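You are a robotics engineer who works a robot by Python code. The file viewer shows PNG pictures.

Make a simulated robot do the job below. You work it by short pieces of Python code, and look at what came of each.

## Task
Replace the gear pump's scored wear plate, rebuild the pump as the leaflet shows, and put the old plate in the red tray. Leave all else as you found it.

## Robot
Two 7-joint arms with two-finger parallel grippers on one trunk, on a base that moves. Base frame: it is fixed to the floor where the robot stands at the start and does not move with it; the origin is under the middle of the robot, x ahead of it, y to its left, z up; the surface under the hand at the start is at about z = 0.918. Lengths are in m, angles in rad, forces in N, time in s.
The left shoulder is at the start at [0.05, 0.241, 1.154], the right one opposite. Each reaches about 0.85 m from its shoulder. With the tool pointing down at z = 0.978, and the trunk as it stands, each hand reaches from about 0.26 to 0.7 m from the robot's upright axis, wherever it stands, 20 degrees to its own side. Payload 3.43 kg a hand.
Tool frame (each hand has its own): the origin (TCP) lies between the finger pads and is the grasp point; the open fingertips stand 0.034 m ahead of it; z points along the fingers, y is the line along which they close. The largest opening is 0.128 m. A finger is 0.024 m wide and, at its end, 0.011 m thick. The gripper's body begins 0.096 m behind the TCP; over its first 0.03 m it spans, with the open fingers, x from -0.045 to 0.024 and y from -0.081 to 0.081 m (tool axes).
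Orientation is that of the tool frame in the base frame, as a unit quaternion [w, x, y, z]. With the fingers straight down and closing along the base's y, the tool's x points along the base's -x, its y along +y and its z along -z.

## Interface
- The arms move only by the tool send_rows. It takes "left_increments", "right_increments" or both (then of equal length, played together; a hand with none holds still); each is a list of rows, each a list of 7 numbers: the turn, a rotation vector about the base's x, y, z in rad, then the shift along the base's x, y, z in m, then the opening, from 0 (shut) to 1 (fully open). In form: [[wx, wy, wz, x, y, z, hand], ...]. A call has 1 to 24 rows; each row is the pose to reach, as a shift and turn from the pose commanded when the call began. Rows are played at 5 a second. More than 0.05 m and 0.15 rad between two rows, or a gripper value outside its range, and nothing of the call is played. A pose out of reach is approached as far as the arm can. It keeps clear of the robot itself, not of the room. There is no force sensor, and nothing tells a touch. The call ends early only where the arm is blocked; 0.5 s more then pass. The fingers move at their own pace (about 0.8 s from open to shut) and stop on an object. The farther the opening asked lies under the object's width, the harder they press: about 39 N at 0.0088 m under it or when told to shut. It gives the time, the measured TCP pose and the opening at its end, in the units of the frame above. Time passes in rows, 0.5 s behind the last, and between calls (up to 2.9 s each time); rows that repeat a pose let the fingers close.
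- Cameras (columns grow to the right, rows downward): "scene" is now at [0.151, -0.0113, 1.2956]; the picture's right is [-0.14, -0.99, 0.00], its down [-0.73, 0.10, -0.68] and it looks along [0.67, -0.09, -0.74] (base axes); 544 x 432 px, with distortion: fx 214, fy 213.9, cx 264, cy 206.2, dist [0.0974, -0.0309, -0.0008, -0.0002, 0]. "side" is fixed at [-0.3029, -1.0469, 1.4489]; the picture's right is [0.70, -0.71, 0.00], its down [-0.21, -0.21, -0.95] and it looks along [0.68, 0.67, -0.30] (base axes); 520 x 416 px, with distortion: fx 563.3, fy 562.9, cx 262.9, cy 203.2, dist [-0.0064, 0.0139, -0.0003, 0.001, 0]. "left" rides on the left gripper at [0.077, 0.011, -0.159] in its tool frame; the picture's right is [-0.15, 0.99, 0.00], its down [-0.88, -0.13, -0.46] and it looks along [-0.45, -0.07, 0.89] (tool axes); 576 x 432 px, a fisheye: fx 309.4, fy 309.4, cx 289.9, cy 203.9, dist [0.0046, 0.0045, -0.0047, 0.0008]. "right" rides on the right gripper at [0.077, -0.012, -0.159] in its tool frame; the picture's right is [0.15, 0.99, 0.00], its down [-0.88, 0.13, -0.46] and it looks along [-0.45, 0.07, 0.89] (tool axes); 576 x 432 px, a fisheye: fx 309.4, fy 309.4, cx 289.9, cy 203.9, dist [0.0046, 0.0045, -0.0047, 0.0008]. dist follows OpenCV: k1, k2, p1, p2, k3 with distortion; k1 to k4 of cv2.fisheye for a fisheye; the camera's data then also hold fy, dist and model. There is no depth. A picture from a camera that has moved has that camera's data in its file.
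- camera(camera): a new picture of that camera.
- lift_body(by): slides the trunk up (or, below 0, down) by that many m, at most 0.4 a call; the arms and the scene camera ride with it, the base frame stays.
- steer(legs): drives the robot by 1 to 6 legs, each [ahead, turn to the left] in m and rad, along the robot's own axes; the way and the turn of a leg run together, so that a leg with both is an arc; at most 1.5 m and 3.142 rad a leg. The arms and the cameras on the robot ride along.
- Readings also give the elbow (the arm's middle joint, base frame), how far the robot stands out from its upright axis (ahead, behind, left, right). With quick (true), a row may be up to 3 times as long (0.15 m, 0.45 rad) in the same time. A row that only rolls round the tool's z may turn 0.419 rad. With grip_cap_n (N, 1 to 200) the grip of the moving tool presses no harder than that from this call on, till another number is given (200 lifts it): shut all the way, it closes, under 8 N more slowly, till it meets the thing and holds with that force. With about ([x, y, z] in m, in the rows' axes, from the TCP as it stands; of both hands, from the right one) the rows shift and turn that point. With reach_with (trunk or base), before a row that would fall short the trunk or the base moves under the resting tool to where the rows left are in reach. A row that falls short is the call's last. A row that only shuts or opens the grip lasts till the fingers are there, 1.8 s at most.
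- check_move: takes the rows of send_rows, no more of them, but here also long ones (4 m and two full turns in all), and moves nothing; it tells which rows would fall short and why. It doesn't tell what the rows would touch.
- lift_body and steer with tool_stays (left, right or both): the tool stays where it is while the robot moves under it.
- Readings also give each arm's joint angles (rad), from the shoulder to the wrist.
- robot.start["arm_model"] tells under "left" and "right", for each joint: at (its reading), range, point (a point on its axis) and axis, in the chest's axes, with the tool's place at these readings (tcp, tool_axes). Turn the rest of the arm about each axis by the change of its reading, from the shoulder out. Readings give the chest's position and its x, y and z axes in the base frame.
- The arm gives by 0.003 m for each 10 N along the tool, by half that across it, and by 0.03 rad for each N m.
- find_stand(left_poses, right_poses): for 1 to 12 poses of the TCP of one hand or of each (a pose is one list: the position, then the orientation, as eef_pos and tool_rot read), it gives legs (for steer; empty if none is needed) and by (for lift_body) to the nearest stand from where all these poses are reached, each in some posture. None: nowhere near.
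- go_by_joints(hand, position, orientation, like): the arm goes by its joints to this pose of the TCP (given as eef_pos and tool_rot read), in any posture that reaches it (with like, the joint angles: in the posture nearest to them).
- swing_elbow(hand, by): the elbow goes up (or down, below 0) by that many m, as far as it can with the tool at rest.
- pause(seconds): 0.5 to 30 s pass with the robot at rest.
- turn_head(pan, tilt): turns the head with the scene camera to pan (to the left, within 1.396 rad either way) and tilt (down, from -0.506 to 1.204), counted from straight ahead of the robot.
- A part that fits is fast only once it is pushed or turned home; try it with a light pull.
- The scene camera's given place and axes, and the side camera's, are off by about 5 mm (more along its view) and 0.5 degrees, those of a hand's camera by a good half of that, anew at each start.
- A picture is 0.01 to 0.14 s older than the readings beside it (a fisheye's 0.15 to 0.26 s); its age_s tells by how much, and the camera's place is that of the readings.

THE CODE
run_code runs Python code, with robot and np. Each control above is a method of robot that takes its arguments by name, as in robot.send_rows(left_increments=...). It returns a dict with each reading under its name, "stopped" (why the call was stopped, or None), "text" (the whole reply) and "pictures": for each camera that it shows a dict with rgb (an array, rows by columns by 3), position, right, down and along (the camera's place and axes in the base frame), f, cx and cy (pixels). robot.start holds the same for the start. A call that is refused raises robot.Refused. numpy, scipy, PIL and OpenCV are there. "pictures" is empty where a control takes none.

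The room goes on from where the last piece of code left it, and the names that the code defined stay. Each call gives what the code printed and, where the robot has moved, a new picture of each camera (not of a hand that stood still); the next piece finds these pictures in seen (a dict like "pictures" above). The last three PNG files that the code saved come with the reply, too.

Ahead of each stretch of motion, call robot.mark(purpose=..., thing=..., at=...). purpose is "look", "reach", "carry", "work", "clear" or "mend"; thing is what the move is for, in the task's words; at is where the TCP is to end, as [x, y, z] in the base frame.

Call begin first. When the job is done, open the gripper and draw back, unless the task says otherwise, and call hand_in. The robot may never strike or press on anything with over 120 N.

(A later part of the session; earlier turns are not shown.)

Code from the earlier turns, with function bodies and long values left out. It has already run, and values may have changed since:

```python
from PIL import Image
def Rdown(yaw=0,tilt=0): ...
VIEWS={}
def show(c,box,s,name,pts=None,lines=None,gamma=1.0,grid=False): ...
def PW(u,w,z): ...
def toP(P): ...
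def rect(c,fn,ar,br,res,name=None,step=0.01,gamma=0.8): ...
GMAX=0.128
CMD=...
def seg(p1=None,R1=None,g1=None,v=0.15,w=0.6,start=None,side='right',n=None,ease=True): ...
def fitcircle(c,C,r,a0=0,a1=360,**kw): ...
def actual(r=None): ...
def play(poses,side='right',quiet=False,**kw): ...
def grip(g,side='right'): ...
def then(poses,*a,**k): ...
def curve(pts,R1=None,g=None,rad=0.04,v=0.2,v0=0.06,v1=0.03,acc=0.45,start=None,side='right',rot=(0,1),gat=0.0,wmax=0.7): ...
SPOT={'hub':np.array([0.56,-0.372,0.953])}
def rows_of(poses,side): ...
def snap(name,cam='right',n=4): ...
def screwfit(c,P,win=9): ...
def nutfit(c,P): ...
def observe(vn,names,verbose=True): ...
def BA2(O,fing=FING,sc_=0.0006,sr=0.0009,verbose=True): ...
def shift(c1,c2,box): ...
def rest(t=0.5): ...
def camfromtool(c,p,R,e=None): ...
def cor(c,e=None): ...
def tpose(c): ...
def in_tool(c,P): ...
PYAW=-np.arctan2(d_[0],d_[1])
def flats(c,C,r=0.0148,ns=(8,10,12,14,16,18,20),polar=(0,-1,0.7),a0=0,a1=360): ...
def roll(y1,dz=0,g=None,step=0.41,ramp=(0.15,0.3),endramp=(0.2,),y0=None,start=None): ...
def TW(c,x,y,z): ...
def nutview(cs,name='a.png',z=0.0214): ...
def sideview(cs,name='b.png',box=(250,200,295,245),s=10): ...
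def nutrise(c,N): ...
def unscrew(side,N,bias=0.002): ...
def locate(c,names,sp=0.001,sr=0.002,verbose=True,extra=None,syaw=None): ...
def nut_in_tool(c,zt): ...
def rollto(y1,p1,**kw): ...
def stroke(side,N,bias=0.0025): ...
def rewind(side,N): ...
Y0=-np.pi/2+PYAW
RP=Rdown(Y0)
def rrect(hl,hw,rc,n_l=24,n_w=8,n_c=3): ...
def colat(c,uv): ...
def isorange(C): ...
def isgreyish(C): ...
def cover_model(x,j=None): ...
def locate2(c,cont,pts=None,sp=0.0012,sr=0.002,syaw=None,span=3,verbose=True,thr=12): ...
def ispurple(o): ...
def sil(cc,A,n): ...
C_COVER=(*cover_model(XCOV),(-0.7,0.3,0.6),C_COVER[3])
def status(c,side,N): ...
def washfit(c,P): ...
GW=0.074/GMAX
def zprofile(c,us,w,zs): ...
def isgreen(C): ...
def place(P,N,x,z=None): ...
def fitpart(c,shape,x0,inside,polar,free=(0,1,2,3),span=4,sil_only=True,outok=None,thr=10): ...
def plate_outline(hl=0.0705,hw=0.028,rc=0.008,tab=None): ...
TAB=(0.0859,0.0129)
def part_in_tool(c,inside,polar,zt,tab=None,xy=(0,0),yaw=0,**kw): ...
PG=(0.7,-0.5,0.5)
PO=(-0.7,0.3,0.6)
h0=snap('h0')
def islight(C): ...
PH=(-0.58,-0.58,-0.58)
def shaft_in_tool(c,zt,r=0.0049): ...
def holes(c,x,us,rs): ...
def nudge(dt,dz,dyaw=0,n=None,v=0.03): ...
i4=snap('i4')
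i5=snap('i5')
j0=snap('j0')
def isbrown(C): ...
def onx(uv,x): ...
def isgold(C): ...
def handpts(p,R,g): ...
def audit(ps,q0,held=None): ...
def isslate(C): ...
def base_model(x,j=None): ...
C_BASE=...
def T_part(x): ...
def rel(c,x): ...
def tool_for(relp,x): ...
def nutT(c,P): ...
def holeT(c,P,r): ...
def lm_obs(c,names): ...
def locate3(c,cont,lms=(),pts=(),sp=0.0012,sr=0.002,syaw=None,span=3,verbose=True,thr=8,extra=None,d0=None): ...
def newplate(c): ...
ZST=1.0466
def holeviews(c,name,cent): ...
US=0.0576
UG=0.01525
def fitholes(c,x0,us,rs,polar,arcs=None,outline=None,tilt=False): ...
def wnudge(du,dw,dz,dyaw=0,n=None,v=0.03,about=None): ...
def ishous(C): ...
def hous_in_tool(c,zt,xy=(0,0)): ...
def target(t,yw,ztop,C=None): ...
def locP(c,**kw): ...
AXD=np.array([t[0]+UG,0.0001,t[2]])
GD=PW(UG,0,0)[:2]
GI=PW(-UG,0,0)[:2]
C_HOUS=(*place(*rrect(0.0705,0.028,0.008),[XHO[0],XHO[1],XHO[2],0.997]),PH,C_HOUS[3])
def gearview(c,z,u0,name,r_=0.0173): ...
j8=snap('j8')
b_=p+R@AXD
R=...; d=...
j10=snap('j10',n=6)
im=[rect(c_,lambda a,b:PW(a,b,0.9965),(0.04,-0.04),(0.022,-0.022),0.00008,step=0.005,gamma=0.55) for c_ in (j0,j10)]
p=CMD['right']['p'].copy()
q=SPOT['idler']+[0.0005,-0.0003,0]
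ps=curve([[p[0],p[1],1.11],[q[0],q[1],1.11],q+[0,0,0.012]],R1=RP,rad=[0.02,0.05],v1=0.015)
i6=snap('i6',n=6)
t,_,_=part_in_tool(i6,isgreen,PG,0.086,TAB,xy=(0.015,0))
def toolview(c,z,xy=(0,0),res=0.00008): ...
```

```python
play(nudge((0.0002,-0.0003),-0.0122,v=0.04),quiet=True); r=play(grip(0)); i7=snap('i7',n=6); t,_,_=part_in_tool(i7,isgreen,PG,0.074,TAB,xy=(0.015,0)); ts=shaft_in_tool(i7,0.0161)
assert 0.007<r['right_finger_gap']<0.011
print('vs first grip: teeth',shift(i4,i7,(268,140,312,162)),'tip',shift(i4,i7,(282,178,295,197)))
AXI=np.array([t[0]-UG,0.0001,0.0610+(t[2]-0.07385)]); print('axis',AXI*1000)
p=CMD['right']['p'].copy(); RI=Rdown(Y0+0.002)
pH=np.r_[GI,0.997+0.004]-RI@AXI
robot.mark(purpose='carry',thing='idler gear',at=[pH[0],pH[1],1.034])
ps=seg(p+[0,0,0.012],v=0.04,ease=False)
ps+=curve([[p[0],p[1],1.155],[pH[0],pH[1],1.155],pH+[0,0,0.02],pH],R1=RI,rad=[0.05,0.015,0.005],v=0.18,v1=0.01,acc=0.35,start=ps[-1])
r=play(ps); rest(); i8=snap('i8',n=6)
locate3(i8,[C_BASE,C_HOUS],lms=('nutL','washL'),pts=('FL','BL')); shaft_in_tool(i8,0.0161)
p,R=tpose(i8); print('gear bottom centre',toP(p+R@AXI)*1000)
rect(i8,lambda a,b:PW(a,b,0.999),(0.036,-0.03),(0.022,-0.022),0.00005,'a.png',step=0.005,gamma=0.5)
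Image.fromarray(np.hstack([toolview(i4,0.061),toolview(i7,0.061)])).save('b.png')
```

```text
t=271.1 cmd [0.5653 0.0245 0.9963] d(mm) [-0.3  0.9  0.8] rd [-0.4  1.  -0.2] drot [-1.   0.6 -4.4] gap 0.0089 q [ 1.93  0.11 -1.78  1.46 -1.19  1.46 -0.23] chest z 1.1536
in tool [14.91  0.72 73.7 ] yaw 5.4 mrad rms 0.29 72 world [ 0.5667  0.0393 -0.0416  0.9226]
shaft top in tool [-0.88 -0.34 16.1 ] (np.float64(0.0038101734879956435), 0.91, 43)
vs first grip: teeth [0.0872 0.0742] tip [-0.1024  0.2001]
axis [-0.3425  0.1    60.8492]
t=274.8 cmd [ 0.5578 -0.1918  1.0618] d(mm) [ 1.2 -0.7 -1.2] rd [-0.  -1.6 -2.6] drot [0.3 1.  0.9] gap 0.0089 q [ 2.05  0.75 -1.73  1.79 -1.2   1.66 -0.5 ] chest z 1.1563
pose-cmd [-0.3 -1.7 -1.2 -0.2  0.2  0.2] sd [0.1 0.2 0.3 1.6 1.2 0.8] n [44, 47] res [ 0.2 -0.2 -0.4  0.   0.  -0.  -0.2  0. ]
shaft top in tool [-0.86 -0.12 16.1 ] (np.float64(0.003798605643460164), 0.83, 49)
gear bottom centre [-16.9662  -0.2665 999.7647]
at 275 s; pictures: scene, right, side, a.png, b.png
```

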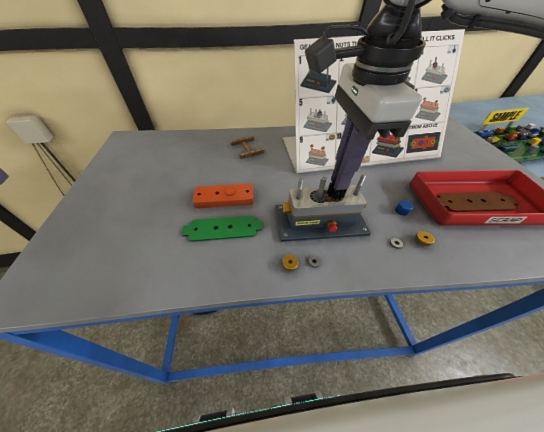

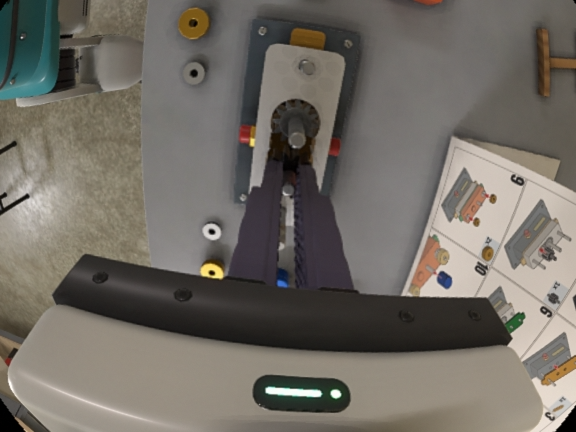

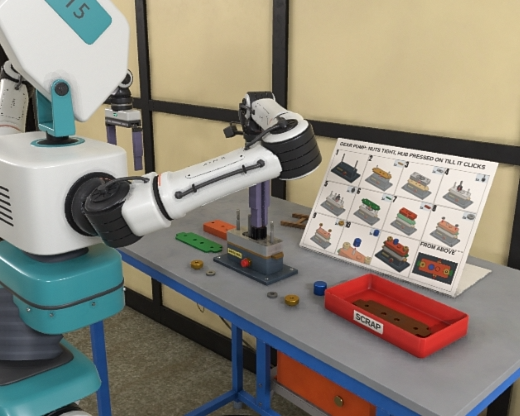

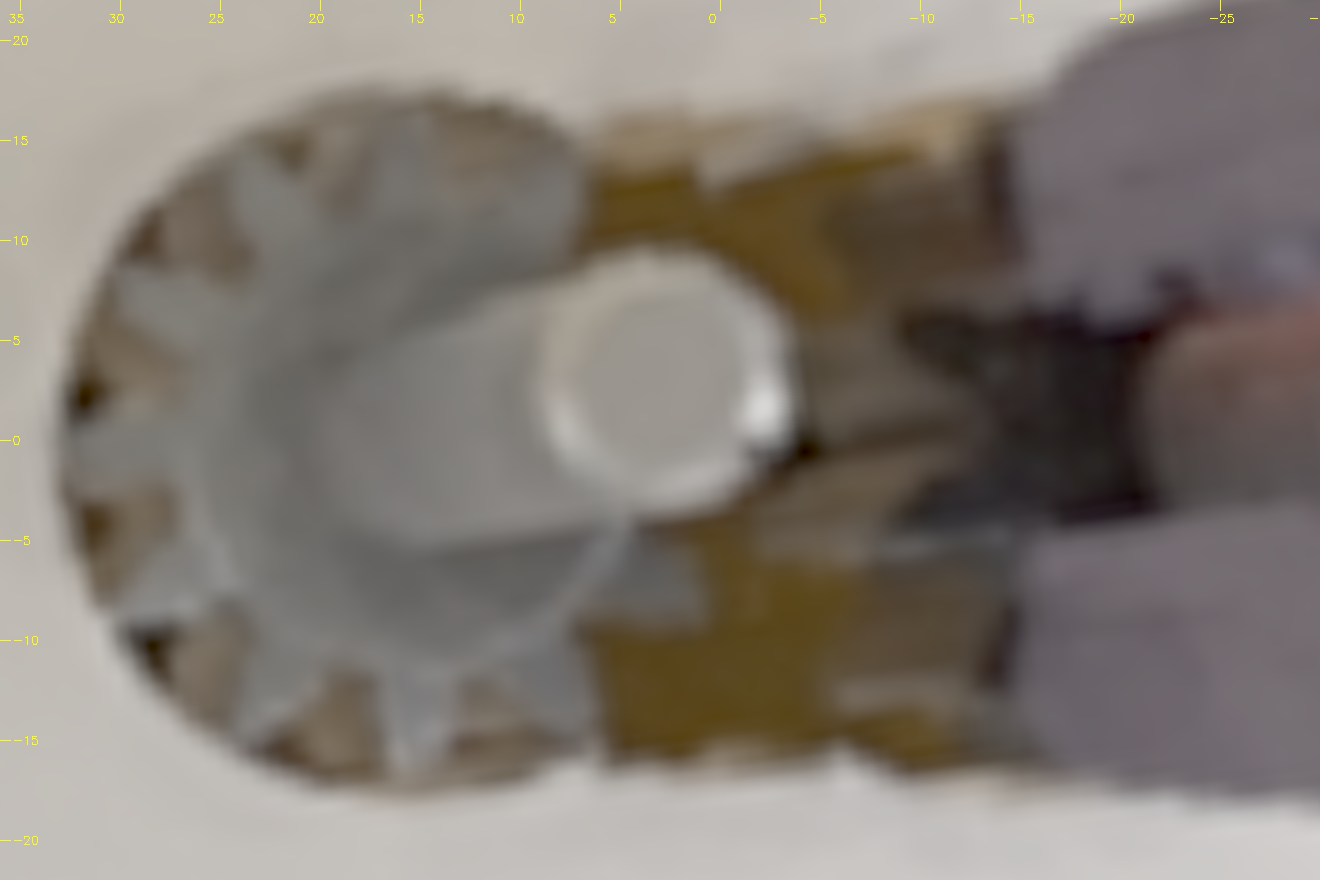

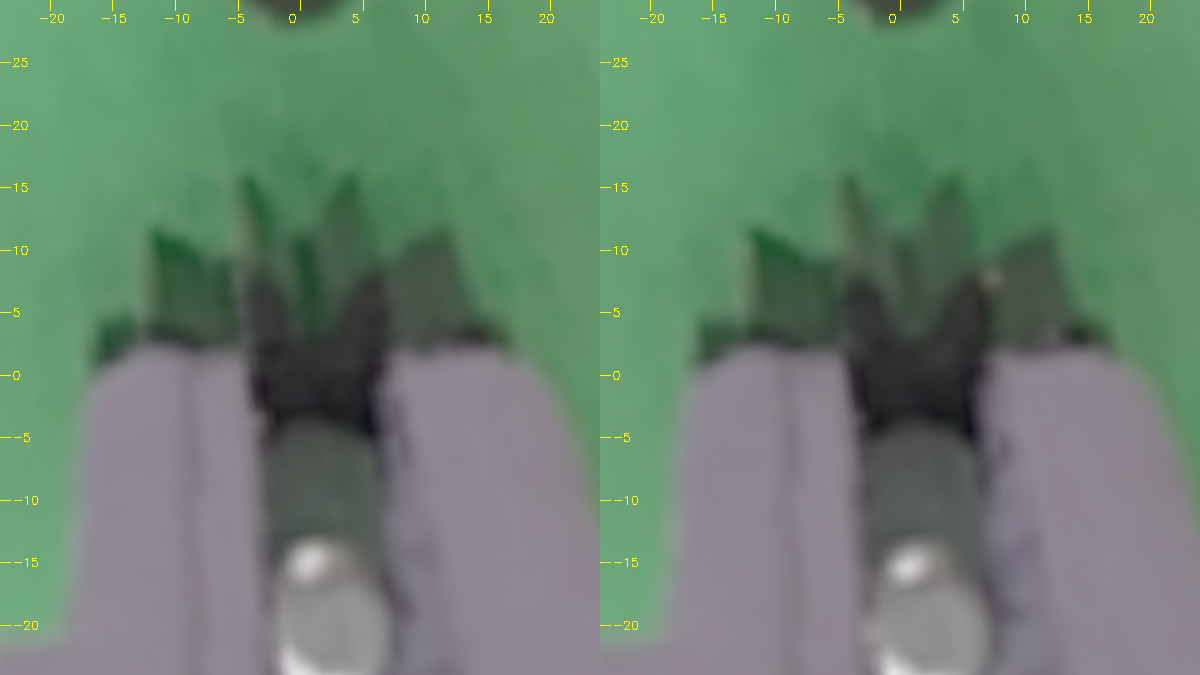

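```python
def locH(c,**kw): return locate3(c,[C_BASE,C_HOUS],lms=('nutL','washL'),pts=('FL','BL'),**kw)
r=play(wnudge(0.0013,0.0002,-0.0005,n=1)); rest(); i9=snap('i9',n=6); locH(i9)
p,R=tpose(i9); b_=toP(p+R@AXI); print('gear bottom centre',b_*1000)
e_=np.array([-UG-b_[0],-b_[1]])
if np.abs(e_).max()<0.0006:
    ps=wnudge(e_[0]*0.6,e_[1]*0.6,-0.0015,n=1); ps=then(ps,ps[-1][0]+[0,0,-0.0035],n=2,ease=False)
    r=play(ps); i10=snap('i10'); d=locH(i10); p,R=tpose(i10); print('gear bottom centre',toP(p+R@AXI)*1000); shaft_in_tool(i10,0.0161)
```

```text
t=275.9 cmd [ 0.5581 -0.1905  1.0613] d(mm) [ 0.2 -1.3 -0.1] rd [ 0.6 -1.1  0.1] drot [-1.8  2.   3.3] gap 0.0089 q [ 2.05  0.74 -1.73  1.78 -1.2   1.66 -0.5 ] chest z 1.1563
pose-cmd [-0.3 -1.3 -1.6  0.2  0.1  1.2] sd [0.1 0.2 0.3 1.6 1.2 0.8] n [42, 45] res [-0.   0.  -0.2 -0.1  0.  -0.1 -0.   0. ]
gear bottom centre [-15.2639  -0.0648 998.932 ]
t=277.3 cmd [ 0.5581 -0.1905  1.0563] d(mm) [ 1.7 -1.6 -0.5] rd [ 0.8 -1.1 -1. ] drot [-1.4  0.5  3.8] gap 0.0089 q [ 2.04  0.74 -1.74  1.79 -1.2   1.65 -0.5 ] chest z 1.1563
pose-cmd [-0.1 -1.4  0.  -0.6  1.1  0.4] sd [0.1 0.2 0.3 1.6 1.3 0.9] n [43, 43] res [ 0.3  0.  -0.3 -0.4  0.  -0.  -0.   0. ]
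gear bottom centre [-15.3579   0.1297 995.5265]
shaft top in tool [-0.88 -0.13 16.1 ] (np.float64(0.0037849251047422173), 0.84, 49)
at 277 s; pictures: scene, right, side
```

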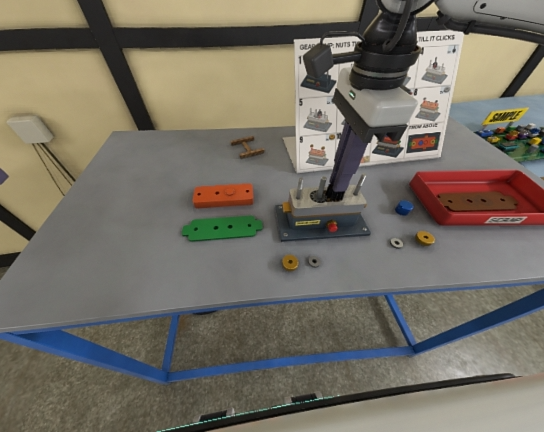

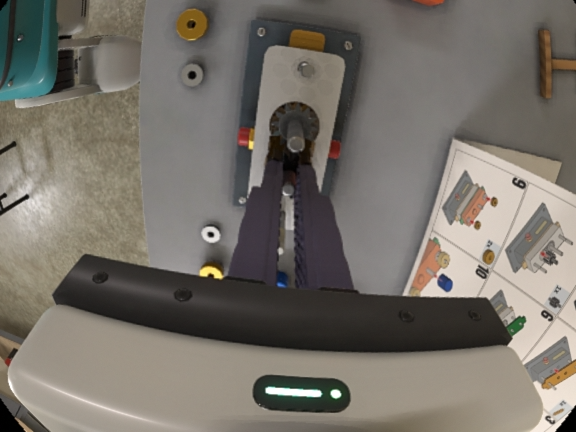

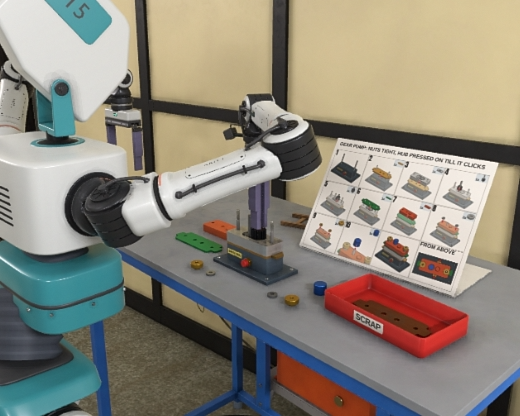

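```python
r=play(wnudge(0,0,-0.007,n=3)); i11=snap('i11'); d=locH(i11); p,R=tpose(i11); print('gear bottom centre',toP(p+R@AXI)*1000); shaft_in_tool(i11,0.0161)
if d[2]<0.0015:
    q=CMD['right']['p'].copy(); q[2]=0.973+AXI[2]+0.0003
    r=play(seg(q,v=0.025)); i12=snap('i12'); d=locH(i12); p,R=tpose(i12); print('gear bottom centre',toP(p+R@AXI)*1000); shaft_in_tool(i12,0.0161)
    if d[2]<0.0025:
        robot.mark(purpose='clear',thing='idler gear',at=[GI[0],GI[1],1.1])
        r=play(grip(0.03/GMAX)); i13=snap('i13',n=6); locH(i13)
        for c_ in (h0,i13):
            f_=fitcircle(c_,PW(-UG,0,1.018),0.0049,thr=5,polar=PH); print((toP(f_[0])*1000).round(2),f_[1:])
        im=[rect(c_,lambda a,b:PW(a,b,0.9965),(0.04,-0.04),(0.022,-0.022),0.00008,step=0.005,gamma=0.55) for c_ in (h0,i13)]
        Image.fromarray(np.vstack(im)).save('a.png')
```

```text
t=278.3 cmd [ 0.5581 -0.1905  1.0493] d(mm) [-0.7 -0.4 -0.5] rd [-0.  -0.6 -0.3] drot [-2.8  3.5  2.6] gap 0.0089 q [ 2.03  0.75 -1.74  1.8  -1.22  1.64 -0.49] chest z 1.1563
pose-cmd [ 0.1 -0.8 -0.1  0.1  0.3  1. ] sd [0.1 0.2 0.3 1.6 1.2 0.9] n [41, 41] res [ 0.5  0.  -0.2 -0.3  0.  -0.   0.   0.1]
gear bottom centre [-14.7033   0.3595 988.3687]
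shaft top in tool [-0.9  -0.13 16.1 ] (np.float64(0.003795668781375891), 0.84, 48)
t=279.4 cmd [ 0.5581 -0.1905  1.0341] d(mm) [-0.2  0.   0.6] rd [-0.5 -0.   0.2] drot [-3.5 -0.8  1.9] gap 0.0089 q [ 2.    0.75 -1.75  1.82 -1.24  1.61 -0.48] chest z 1.1564
pose-cmd [-0.4 -0.8  1.8 -0.   0.6  0.9] sd [0.1 0.2 0.3 1.4 1.1 0.8] n [43, 46] res [ 0.2  0.  -0.2 -0.1  0.  -0.  -0.1  0. ]
gear bottom centre [-14.7265  -0.1686 975.0695]
shaft top in tool [-1.06 -0.15 16.1 ] (np.float64(0.003815931815178693), 0.88, 46)
t=279.9 cmd [ 0.5581 -0.1905  1.0341] d(mm) [-0.9  0.9  0.3] rd [-0.5  0.7 -1. ] drot [ 0.2 -3.4  2.5] gap 0.0302 q [ 2.    0.76 -1.75  1.83 -1.24  1.61 -0.48] chest z 1.1563
pose-cmd [-0.7  0.  -0.7  1.5 -2.8 -1.3] sd [0.1 0.1 0.2 1.5 1.3 0.8] n [34, 42] res [ 0.3 -0.  -0.2 -0.  -0.  -0.2  0.  -0. ]
[ -14.97   -0.08 1018.  ] (np.float64(0.0049195163872714515), 0.18, 48)
[ -14.9    -0.53 1018.  ] (np.float64(0.0042534460537940666), 0.61, 45)
at 280 s; pictures: scene, right, side, a.png
```

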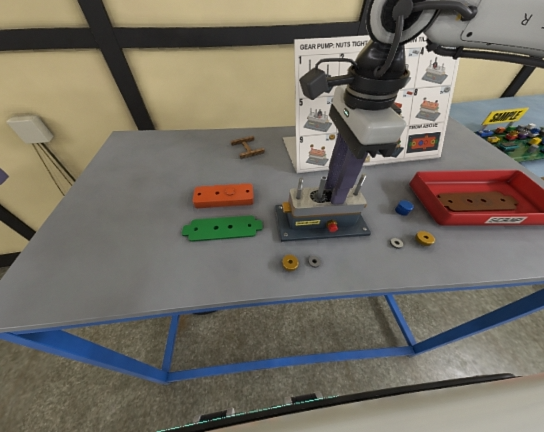

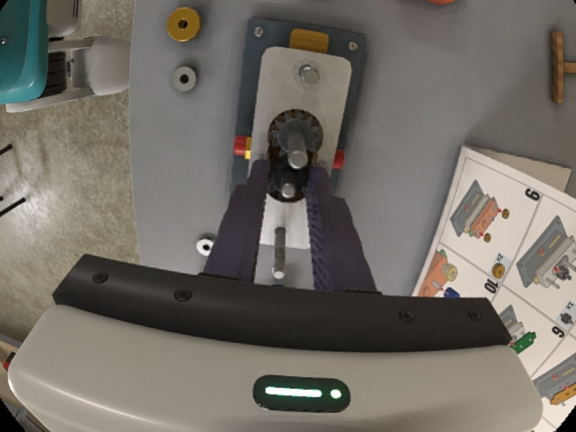

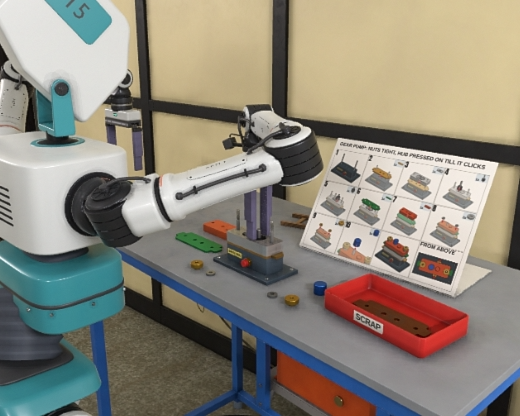

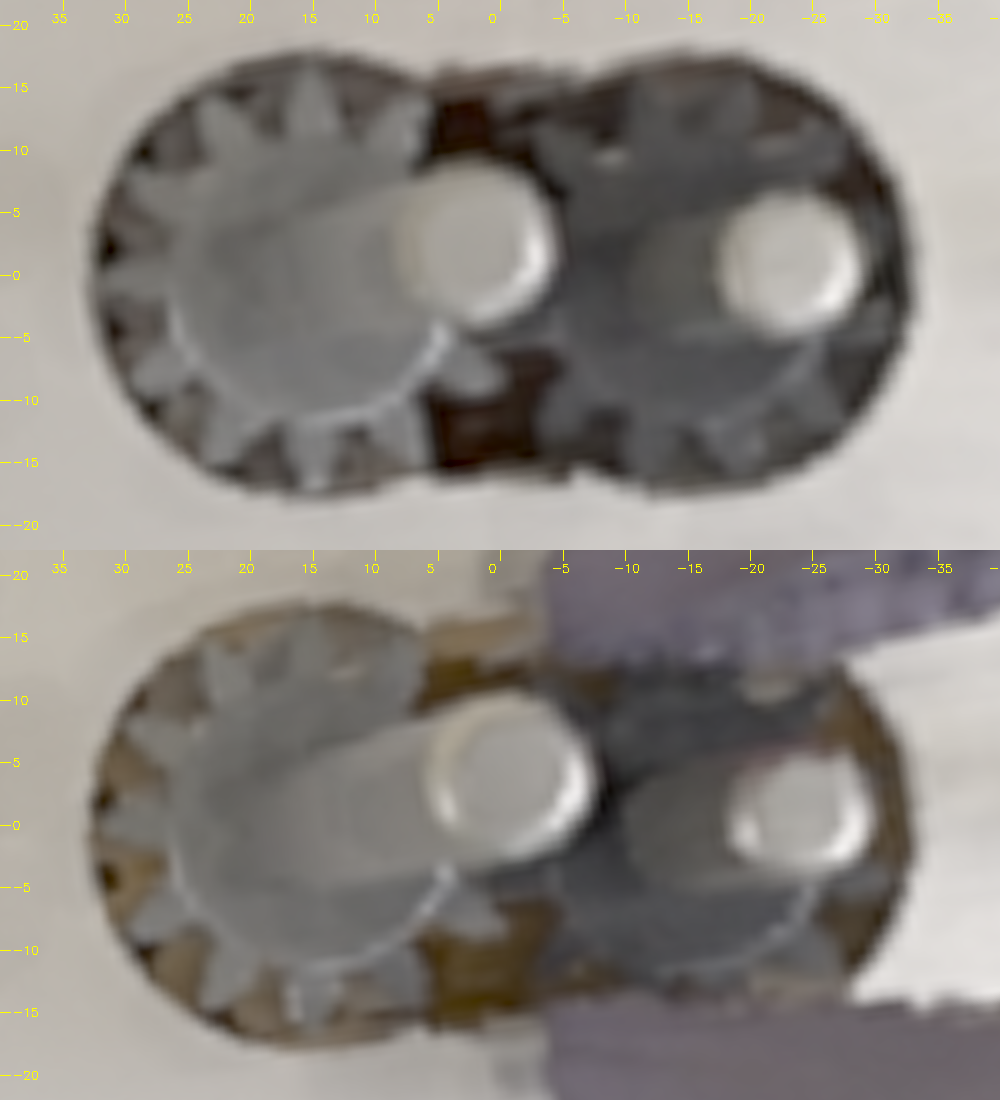

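```python
p=CMD['right']['p'].copy(); q=SPOT['gasket']+[0.001,-0.0005,0]
robot.mark(purpose='reach',thing='gasket',at=q.tolist())
ps=curve([[p[0],p[1],1.11],[q[0],q[1],1.11],q+[0,0,0.012]],R1=RP,rad=[0.02,0.05],v1=0.015,g=GW,gat=0.25)
r=play(ps); rest(); g6=snap('g6'); t,yw,_=part_in_tool(g6,isgreen,PG,0.043,TAB)
ps=nudge(t[:2]*0.7,-(t[2]-0.0303)+0.002,yw*0.7,v=0.04); play(then(ps,ps[-1][0]+[0,0,-0.002],n=1),quiet=True)
r=play(grip(0)); g7=snap('g7'); t,yw,_=part_in_tool(g7,isgreen,PG,0.030,TAB)
assert 0.053<r['right_finger_gap']<0.057 and 0.029<t[2]<0.0316
pH,RH=target(t,yw,ZST+0.005+0.006); p=CMD['right']['p'].copy()
robot.mark(purpose='carry',thing='gasket',at=[pH[0],pH[1],1.033])
ps=curve([[p[0],p[1],1.115],[pH[0],pH[1],1.115],pH],R1=RH,rad=[0.04,0.02],v=0.18,v1=0.01,acc=0.35)
r=play(ps); rest(); g8=snap('g8',n=6); locP(g8)
def gask(c):
    t,yw,x=part_in_tool(c,isgreen,PG,0.030,TAB); y=fitholes(c,x,(US,UG,-UG,-US),(0.0043,0.0053,0.0053,0.0043),None)
    print('outline',(toP([x[0],x[1],x[3]])*1000).round(2),'dyaw %.1f'%((x[2]-PYAW)*1000),'holes',(toP([y[0][0],y[0][1],y[0][3]])*1000).round(2),'dyaw %.1f'%((y[0][2]-PYAW)*1000),y[1:]); return t,x
t,xg=gask(g8)
H_=place(np.array([[US,0],[-US,0]]),np.zeros((2,2)),xg)[0]; holeviews(g8,'a.png',H_); show(g8,(170,20,410,300),3.5,'b.png',gamma=0.7)
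```

```text
t=282.9 cmd [0.566  0.0395 0.9655] d(mm) [-0.2  0.4  0.3] rd [-0.2  0.6  0.5] drot [0.7 0.2 3.2] gap 0.0739 q [ 1.87  0.06 -1.8   1.44 -1.24  1.41 -0.22] chest z 1.1536
in tool [-1.06  0.87 42.7 ] yaw -3.7 mrad rms 0.35 93 world [ 0.5668  0.0384 -0.0507  0.9228]
t=285.6 cmd [0.5666 0.0387 0.9531] d(mm) [-1.1 -0.  -1.2] rd [-0.5 -0.2 -0.7] drot [-0.7 -2.2 -3.9] gap 0.0547 q [ 1.86  0.07 -1.82  1.45 -1.26  1.39 -0.2 ] chest z 1.1536
in tool [ 0.77  0.16 30.21] yaw 4.7 mrad rms 0.43 83 world [ 0.5668  0.0395 -0.0449  0.9229]
t=288.8 cmd [ 0.5584 -0.1777  1.0878] d(mm) [ 0.2 -0.9 -1.7] rd [ 0.7 -0.4 -0. ] drot [ 1.4 -2.1 -0.6] gap 0.0547 q [ 2.09  0.69 -1.7   1.73 -1.15  1.7  -0.48] chest z 1.1536
pose-cmd [-0.  -0.2 -0.9 -1.2  0.6 -1.2] sd [0.3 0.3 0.5 2.1 1.9 1.1] n [25] res [ 0.3 -0.  -0.1 -0.   0.1 -0.  -0.1  0.1]
in tool [ 0.42  0.05 30.83] yaw 4.3 mrad rms 0.22 91 world [ 0.5585 -0.1775 -0.0487  1.0561]
outline [  -0.58   -0.15 1056.1 ] dyaw -1.7 holes [   0.03   -0.14 1057.24] dyaw -2.7 (0.39, 131)
at 289 s; pictures: scene, right, side, a.png, b.png
```

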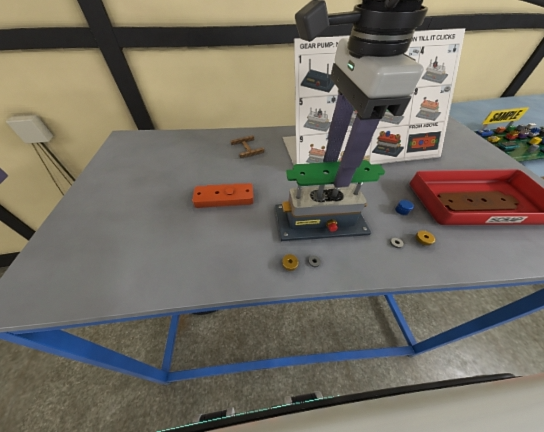

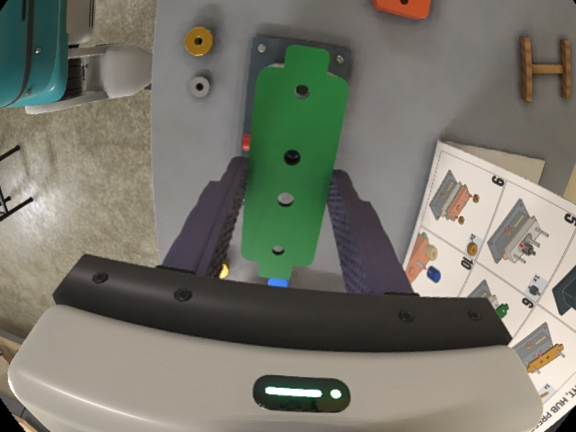

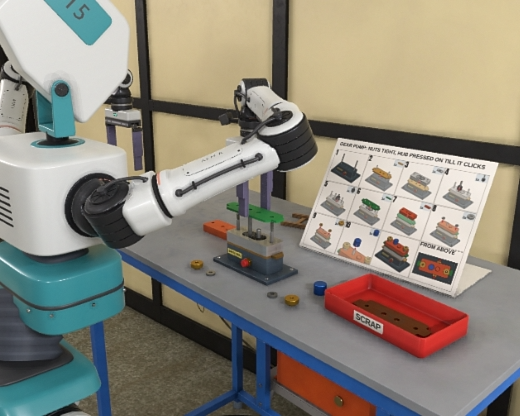

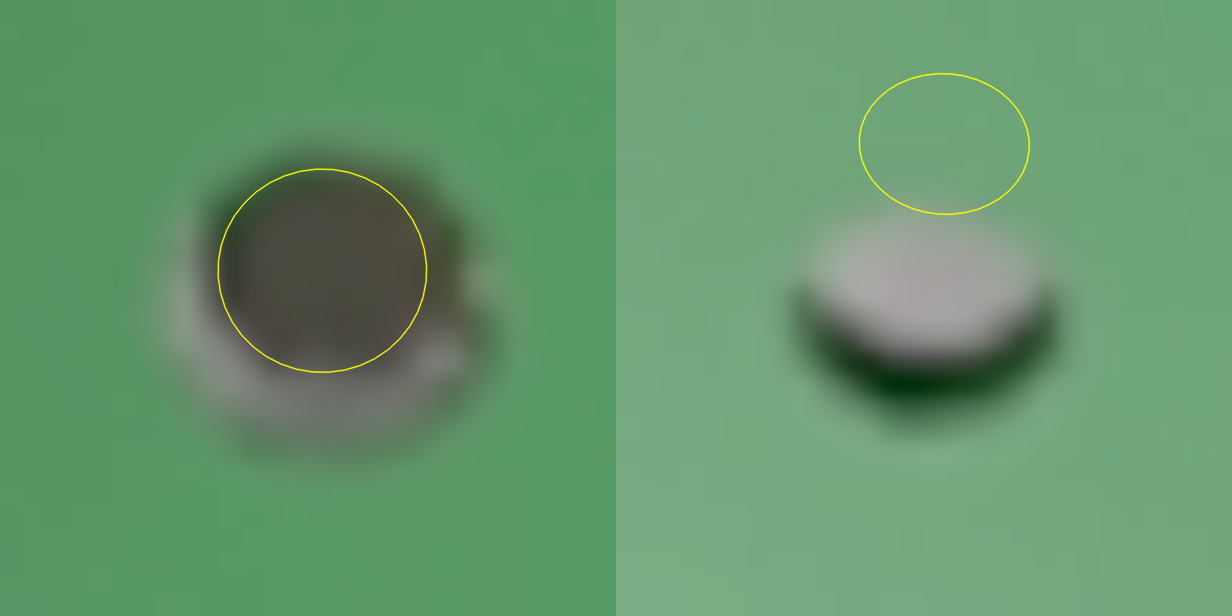

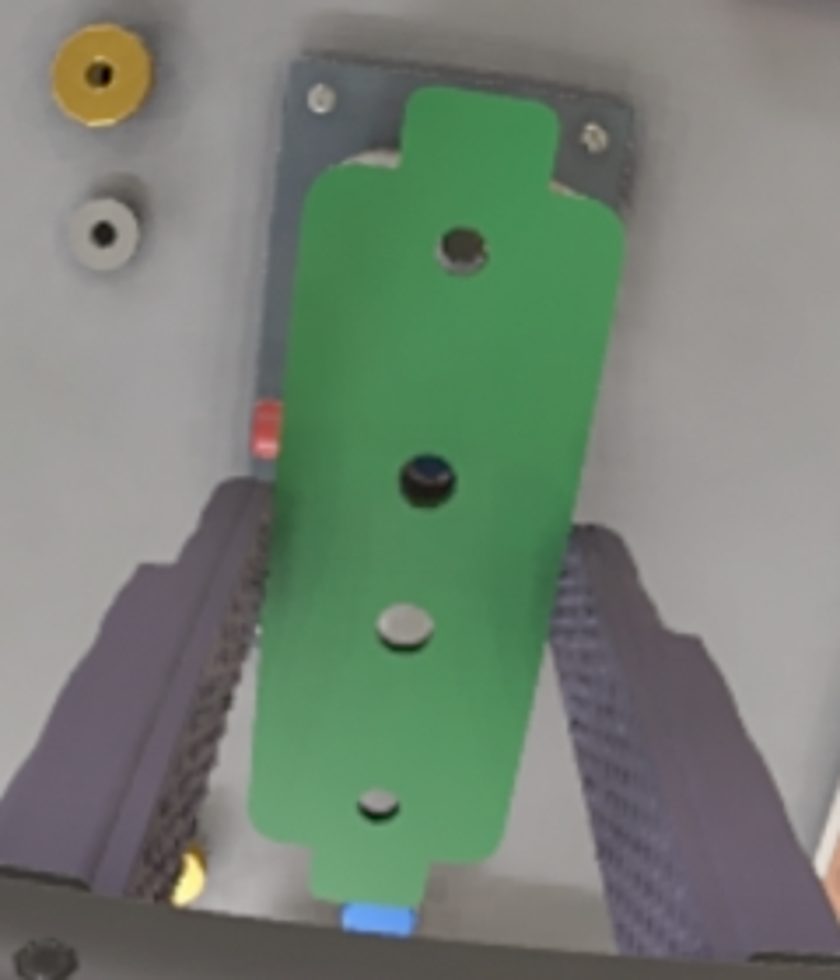

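```python
robot.mark(purpose='carry',thing='gasket',at=[0.5584,-0.1779,1.0325])
ps=wnudge(0.0002,0.0001,-0.003,0.001,n=1)
ps=then(ps,ps[-1][0]+[0,0,-0.014],n=5,ease=False)
play(ps); rest()
c=snap('g9'); t,x=gask(c); print((t*1000).round(2))
show(c,(130,60,450,400),3,'a.png',gamma=0.8)
```

```text
t=290.9 cmd [ 0.5586 -0.1775  1.0708] d(mm) [ 1.4 -1.1  0.2] rd [-0.2 -0.3  0.6] drot [-1.9 -1.4 -0.8] gap 0.0547 q [ 2.06  0.7  -1.71  1.76 -1.18  1.67 -0.47] chest z 1.1536
in tool [ 0.44  0.06 30.79] yaw 4.1 mrad rms 0.25 86 world [ 0.5586 -0.177  -0.0467  1.04  ]
outline [  -0.13   -0.01 1040.02] dyaw 0.4 holes [  -0.6    -0.55 1039.49] dyaw 2.8 (0.69, 112)
[ 0.44  0.06 30.79]
at 291 s; pictures: scene, right, side, a.png
```

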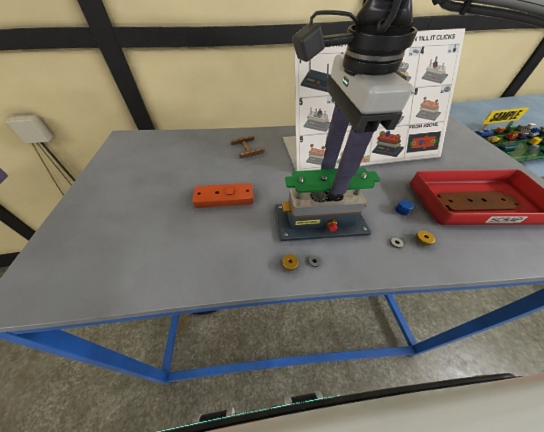

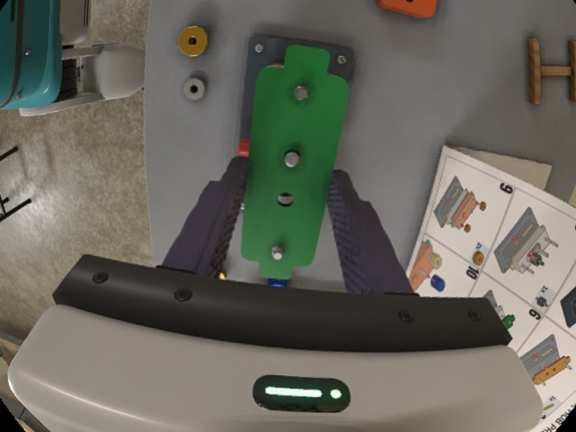

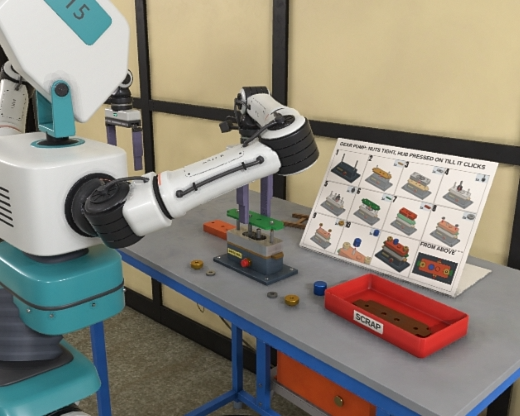

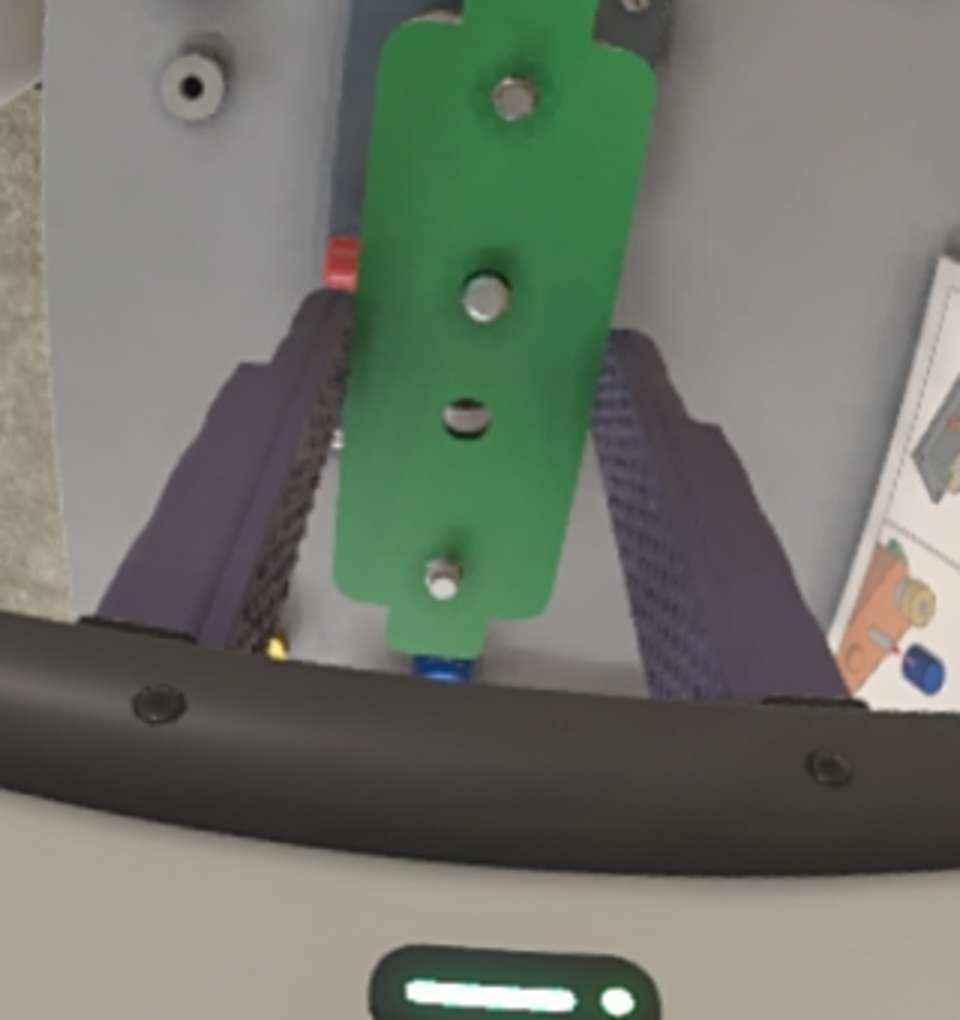

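```python
p=CMD['right']['p']
ps=seg([p[0],p[1],1.0520],n=3,ease=False)
ps=then(ps,[p[0],p[1],1.0326],n=5,ease=False)
play(ps); rest()
c=snap('g10'); t,x=gask(c); print((t*1000).round(2))
show(c,(130,30,450,370),3,'a.png',gamma=0.8)
```

```text
t=293.4 cmd [ 0.5586 -0.1775  1.0326] d(mm) [-0.7 -1.   0.2] rd [-0.4 -1.2 -0.2] drot [ 1.7 -2.3 -1.8] gap 0.0547 q [ 2.    0.72 -1.76  1.82 -1.23  1.6  -0.45] chest z 1.1551
in tool [ 0.33  0.08 30.95] yaw 4.6 mrad rms 0.3 69 world [ 0.5586 -0.1771 -0.0462  1.0017]
outline [  -0.24    0.01 1001.65] dyaw 0.9 holes [   0.64   -0.19 1003.02] dyaw 4.4 (0.6, 82)
[ 0.33  0.08 30.95]
at 294 s; pictures: scene, right, side, a.png
```

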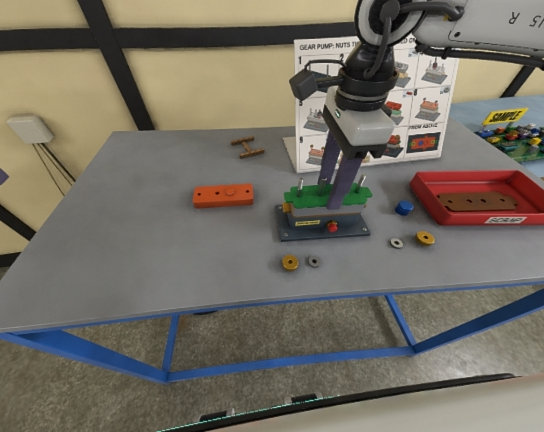

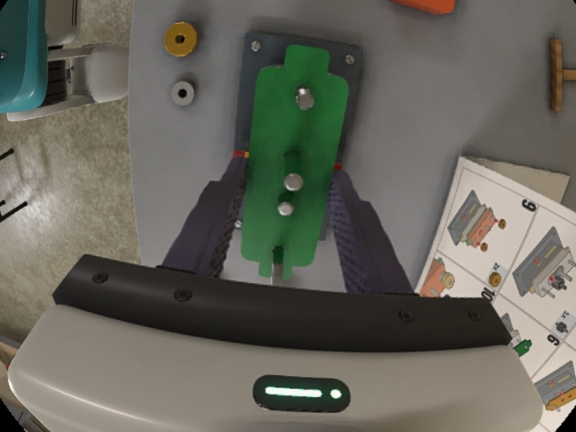

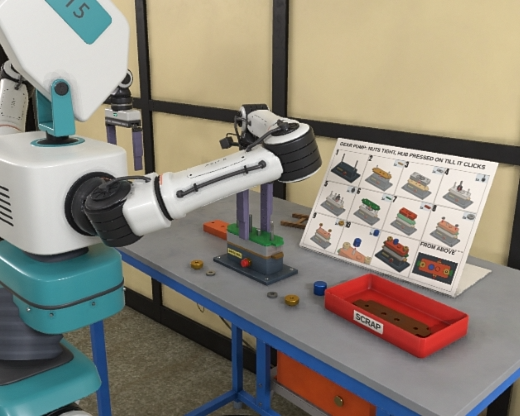

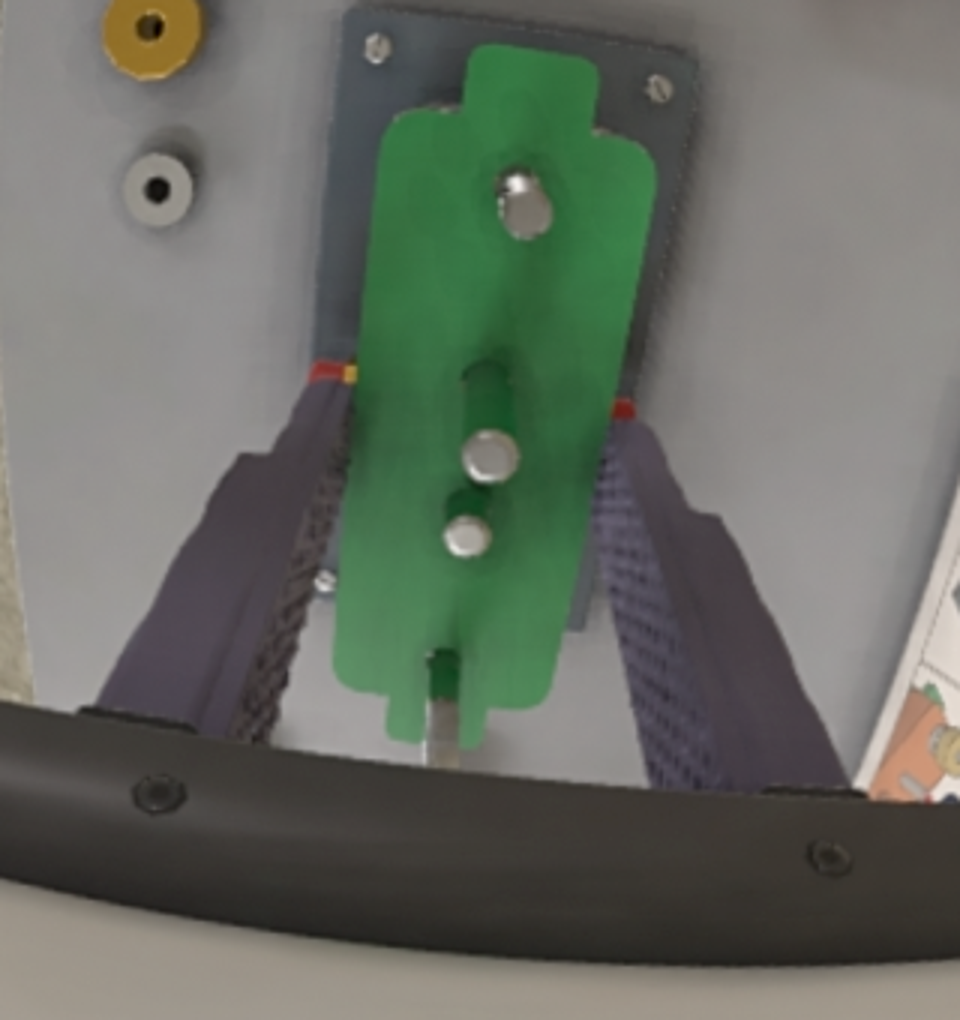

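```python
Image.fromarray(np.vstack([np.hstack([VIEWS[k]['rgb'] for k in ('k0','k1','k2')]),np.hstack([VIEWS[k]['rgb'] for k in ('k3','k4','g6')])])).save('a.png')
for k in ('k0','k1','k2','k3','k4','g6','g7','g8'): print(k,VIEWS[k]['cmd'][0],VIEWS[k]['rd']['right_finger_gap'])
print(C_COVER[0].shape, toP(C_COVER[0][0]))
```

```text
k0 [ 0.5586 -0.1769  1.066 ] 0.0737
k1 [ 0.5582 -0.1771  1.039 ] 0.0553
k2 [ 0.5582 -0.1771  1.095 ] 0.0553
k3 [0.66   0.035  0.9548] 0.0553
k4 [0.66   0.035  0.9548] 0.0735
g6 [0.566  0.0395 0.9655] 0.0739
g7 [0.5666 0.0387 0.9531] 0.0547
g8 [ 0.5584 -0.1777  1.0878] 0.0547
(76, 3) [0.0703 0.0223 1.0219]
at 294 s; pictures: a.png
```

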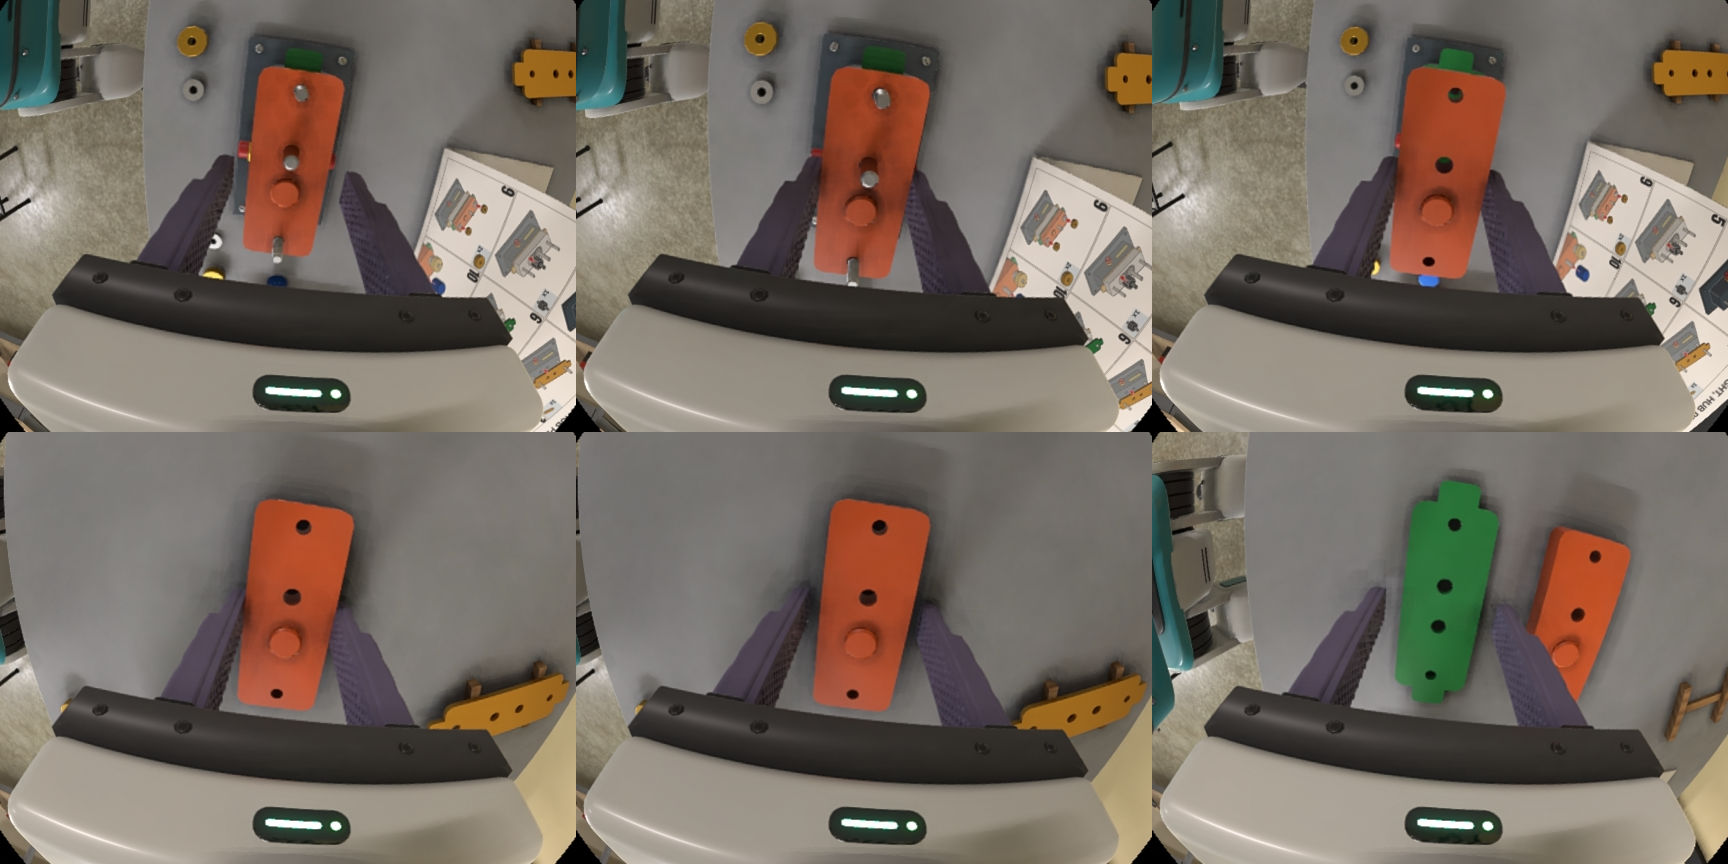

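```python
robot.mark(purpose='clear',thing='gasket',at=[0.5586,-0.1775,1.09])
play(grip(GW),quiet=True)
c=snap('g11',n=2); 
p=CMD['right']['p']; S=SPOT['cover']
robot.mark(purpose='reach',thing='cover',at=[S[0],S[1],0.9548])
ps=curve([[p[0],p[1],1.105],[0.60,-0.06,1.10],[S[0],S[1],1.03],[S[0],S[1],0.972]],R1=RP,g=GW,rad=[0.025,0.05,0.04],v=0.22)
play(ps); rest()
c=snap('k5'); t,yw,x=part_in_tool(c,isorange,PO,0.034)
t_,x_=gask(VIEWS['g11'])
```

```text
t=297.2 cmd [0.66  0.035 0.972] d(mm) [-0.7 -0.9 -2.5] rd [ 0.8 -0.1 -2.4] drot [-0.9  0.9  3.3] gap 0.0738 q [ 1.78 -0.07 -1.78  0.94 -1.27  1.52 -0.56] chest z 1.1553
in tool [ 0.67  0.21 32.4 ] yaw -1.2 mrad rms 0.13 85 world [ 0.6602  0.0357 -0.0483  0.9396]
in tool [ 0.39  0.1  31.93] yaw 3.8 mrad rms 0.32 81 world [ 0.5587 -0.1771 -0.047   1.0007]
outline [  -0.18    0.03 1000.67] dyaw 0.1 holes [   0.54   -0.02 1001.86] dyaw 2.5 (0.56, 88)
at 298 s; pictures: scene, right, side
```

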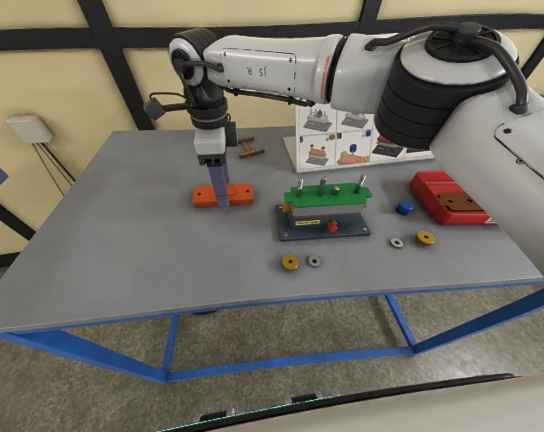

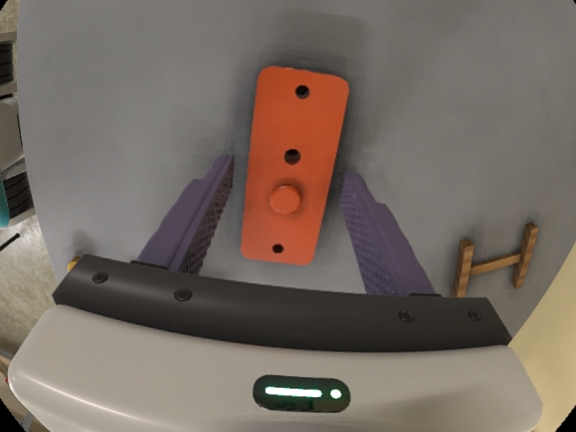

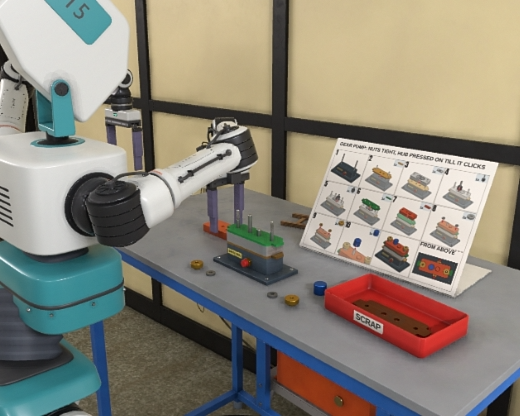

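```python
ps=nudge((0.0004,0.0001),-0.0150,-0.001,n=3)
ps=ps+[(ps[-1][0],ps[-1][1],0)]
play(ps); rest()
c=snap('k6'); t,yw,x=part_in_tool(c,isorange,PO,0.0174)
for k in ('k1','k2','k3'): part_in_tool(VIEWS[k],isorange,PO,0.0174)
y=fitholes(c,x,(US,UG,-US),(0.0043,0.0053,0.0043),None); print(in_tool(c,[y[0][0],y[0][1],y[0][3]])*1000,y)
```

```text
t=299.8 cmd [0.6601 0.0354 0.957 ] d(mm) [ 0.8  0.5 -1.9] rd [ 0.9 -0.4 -1.5] drot [-1.3 -0.7 -1.5] gap 0.0556 q [ 1.76 -0.06 -1.79  0.94 -1.29  1.5  -0.55] chest z 1.1552
in tool [ 0.27  0.1  17.78] yaw 2.6 mrad rms 0.18 62 world [ 0.6602  0.0357 -0.0454  0.9392]
in tool [ 0.43  0.07 16.8 ] yaw -4.3 mrad rms 0.22 56 world [ 0.5589 -0.1769 -0.0467  1.0218]
in tool [ 0.11  0.07 17.06] yaw -3.4 mrad rms 0.24 61 world [ 0.5583 -0.177  -0.0485  1.0779]
in tool [ 0.42  0.1  16.71] yaw -3.9 mrad rms 0.16 62 world [ 0.6601  0.0354 -0.0509  0.9381]
[ 0.1848  0.0491 17.6476] (array([ 0.6602,  0.0356, -0.045 ,  0.9394, -0.    ]), 0.18, 108)
at 300 s; pictures: scene, right, side
```

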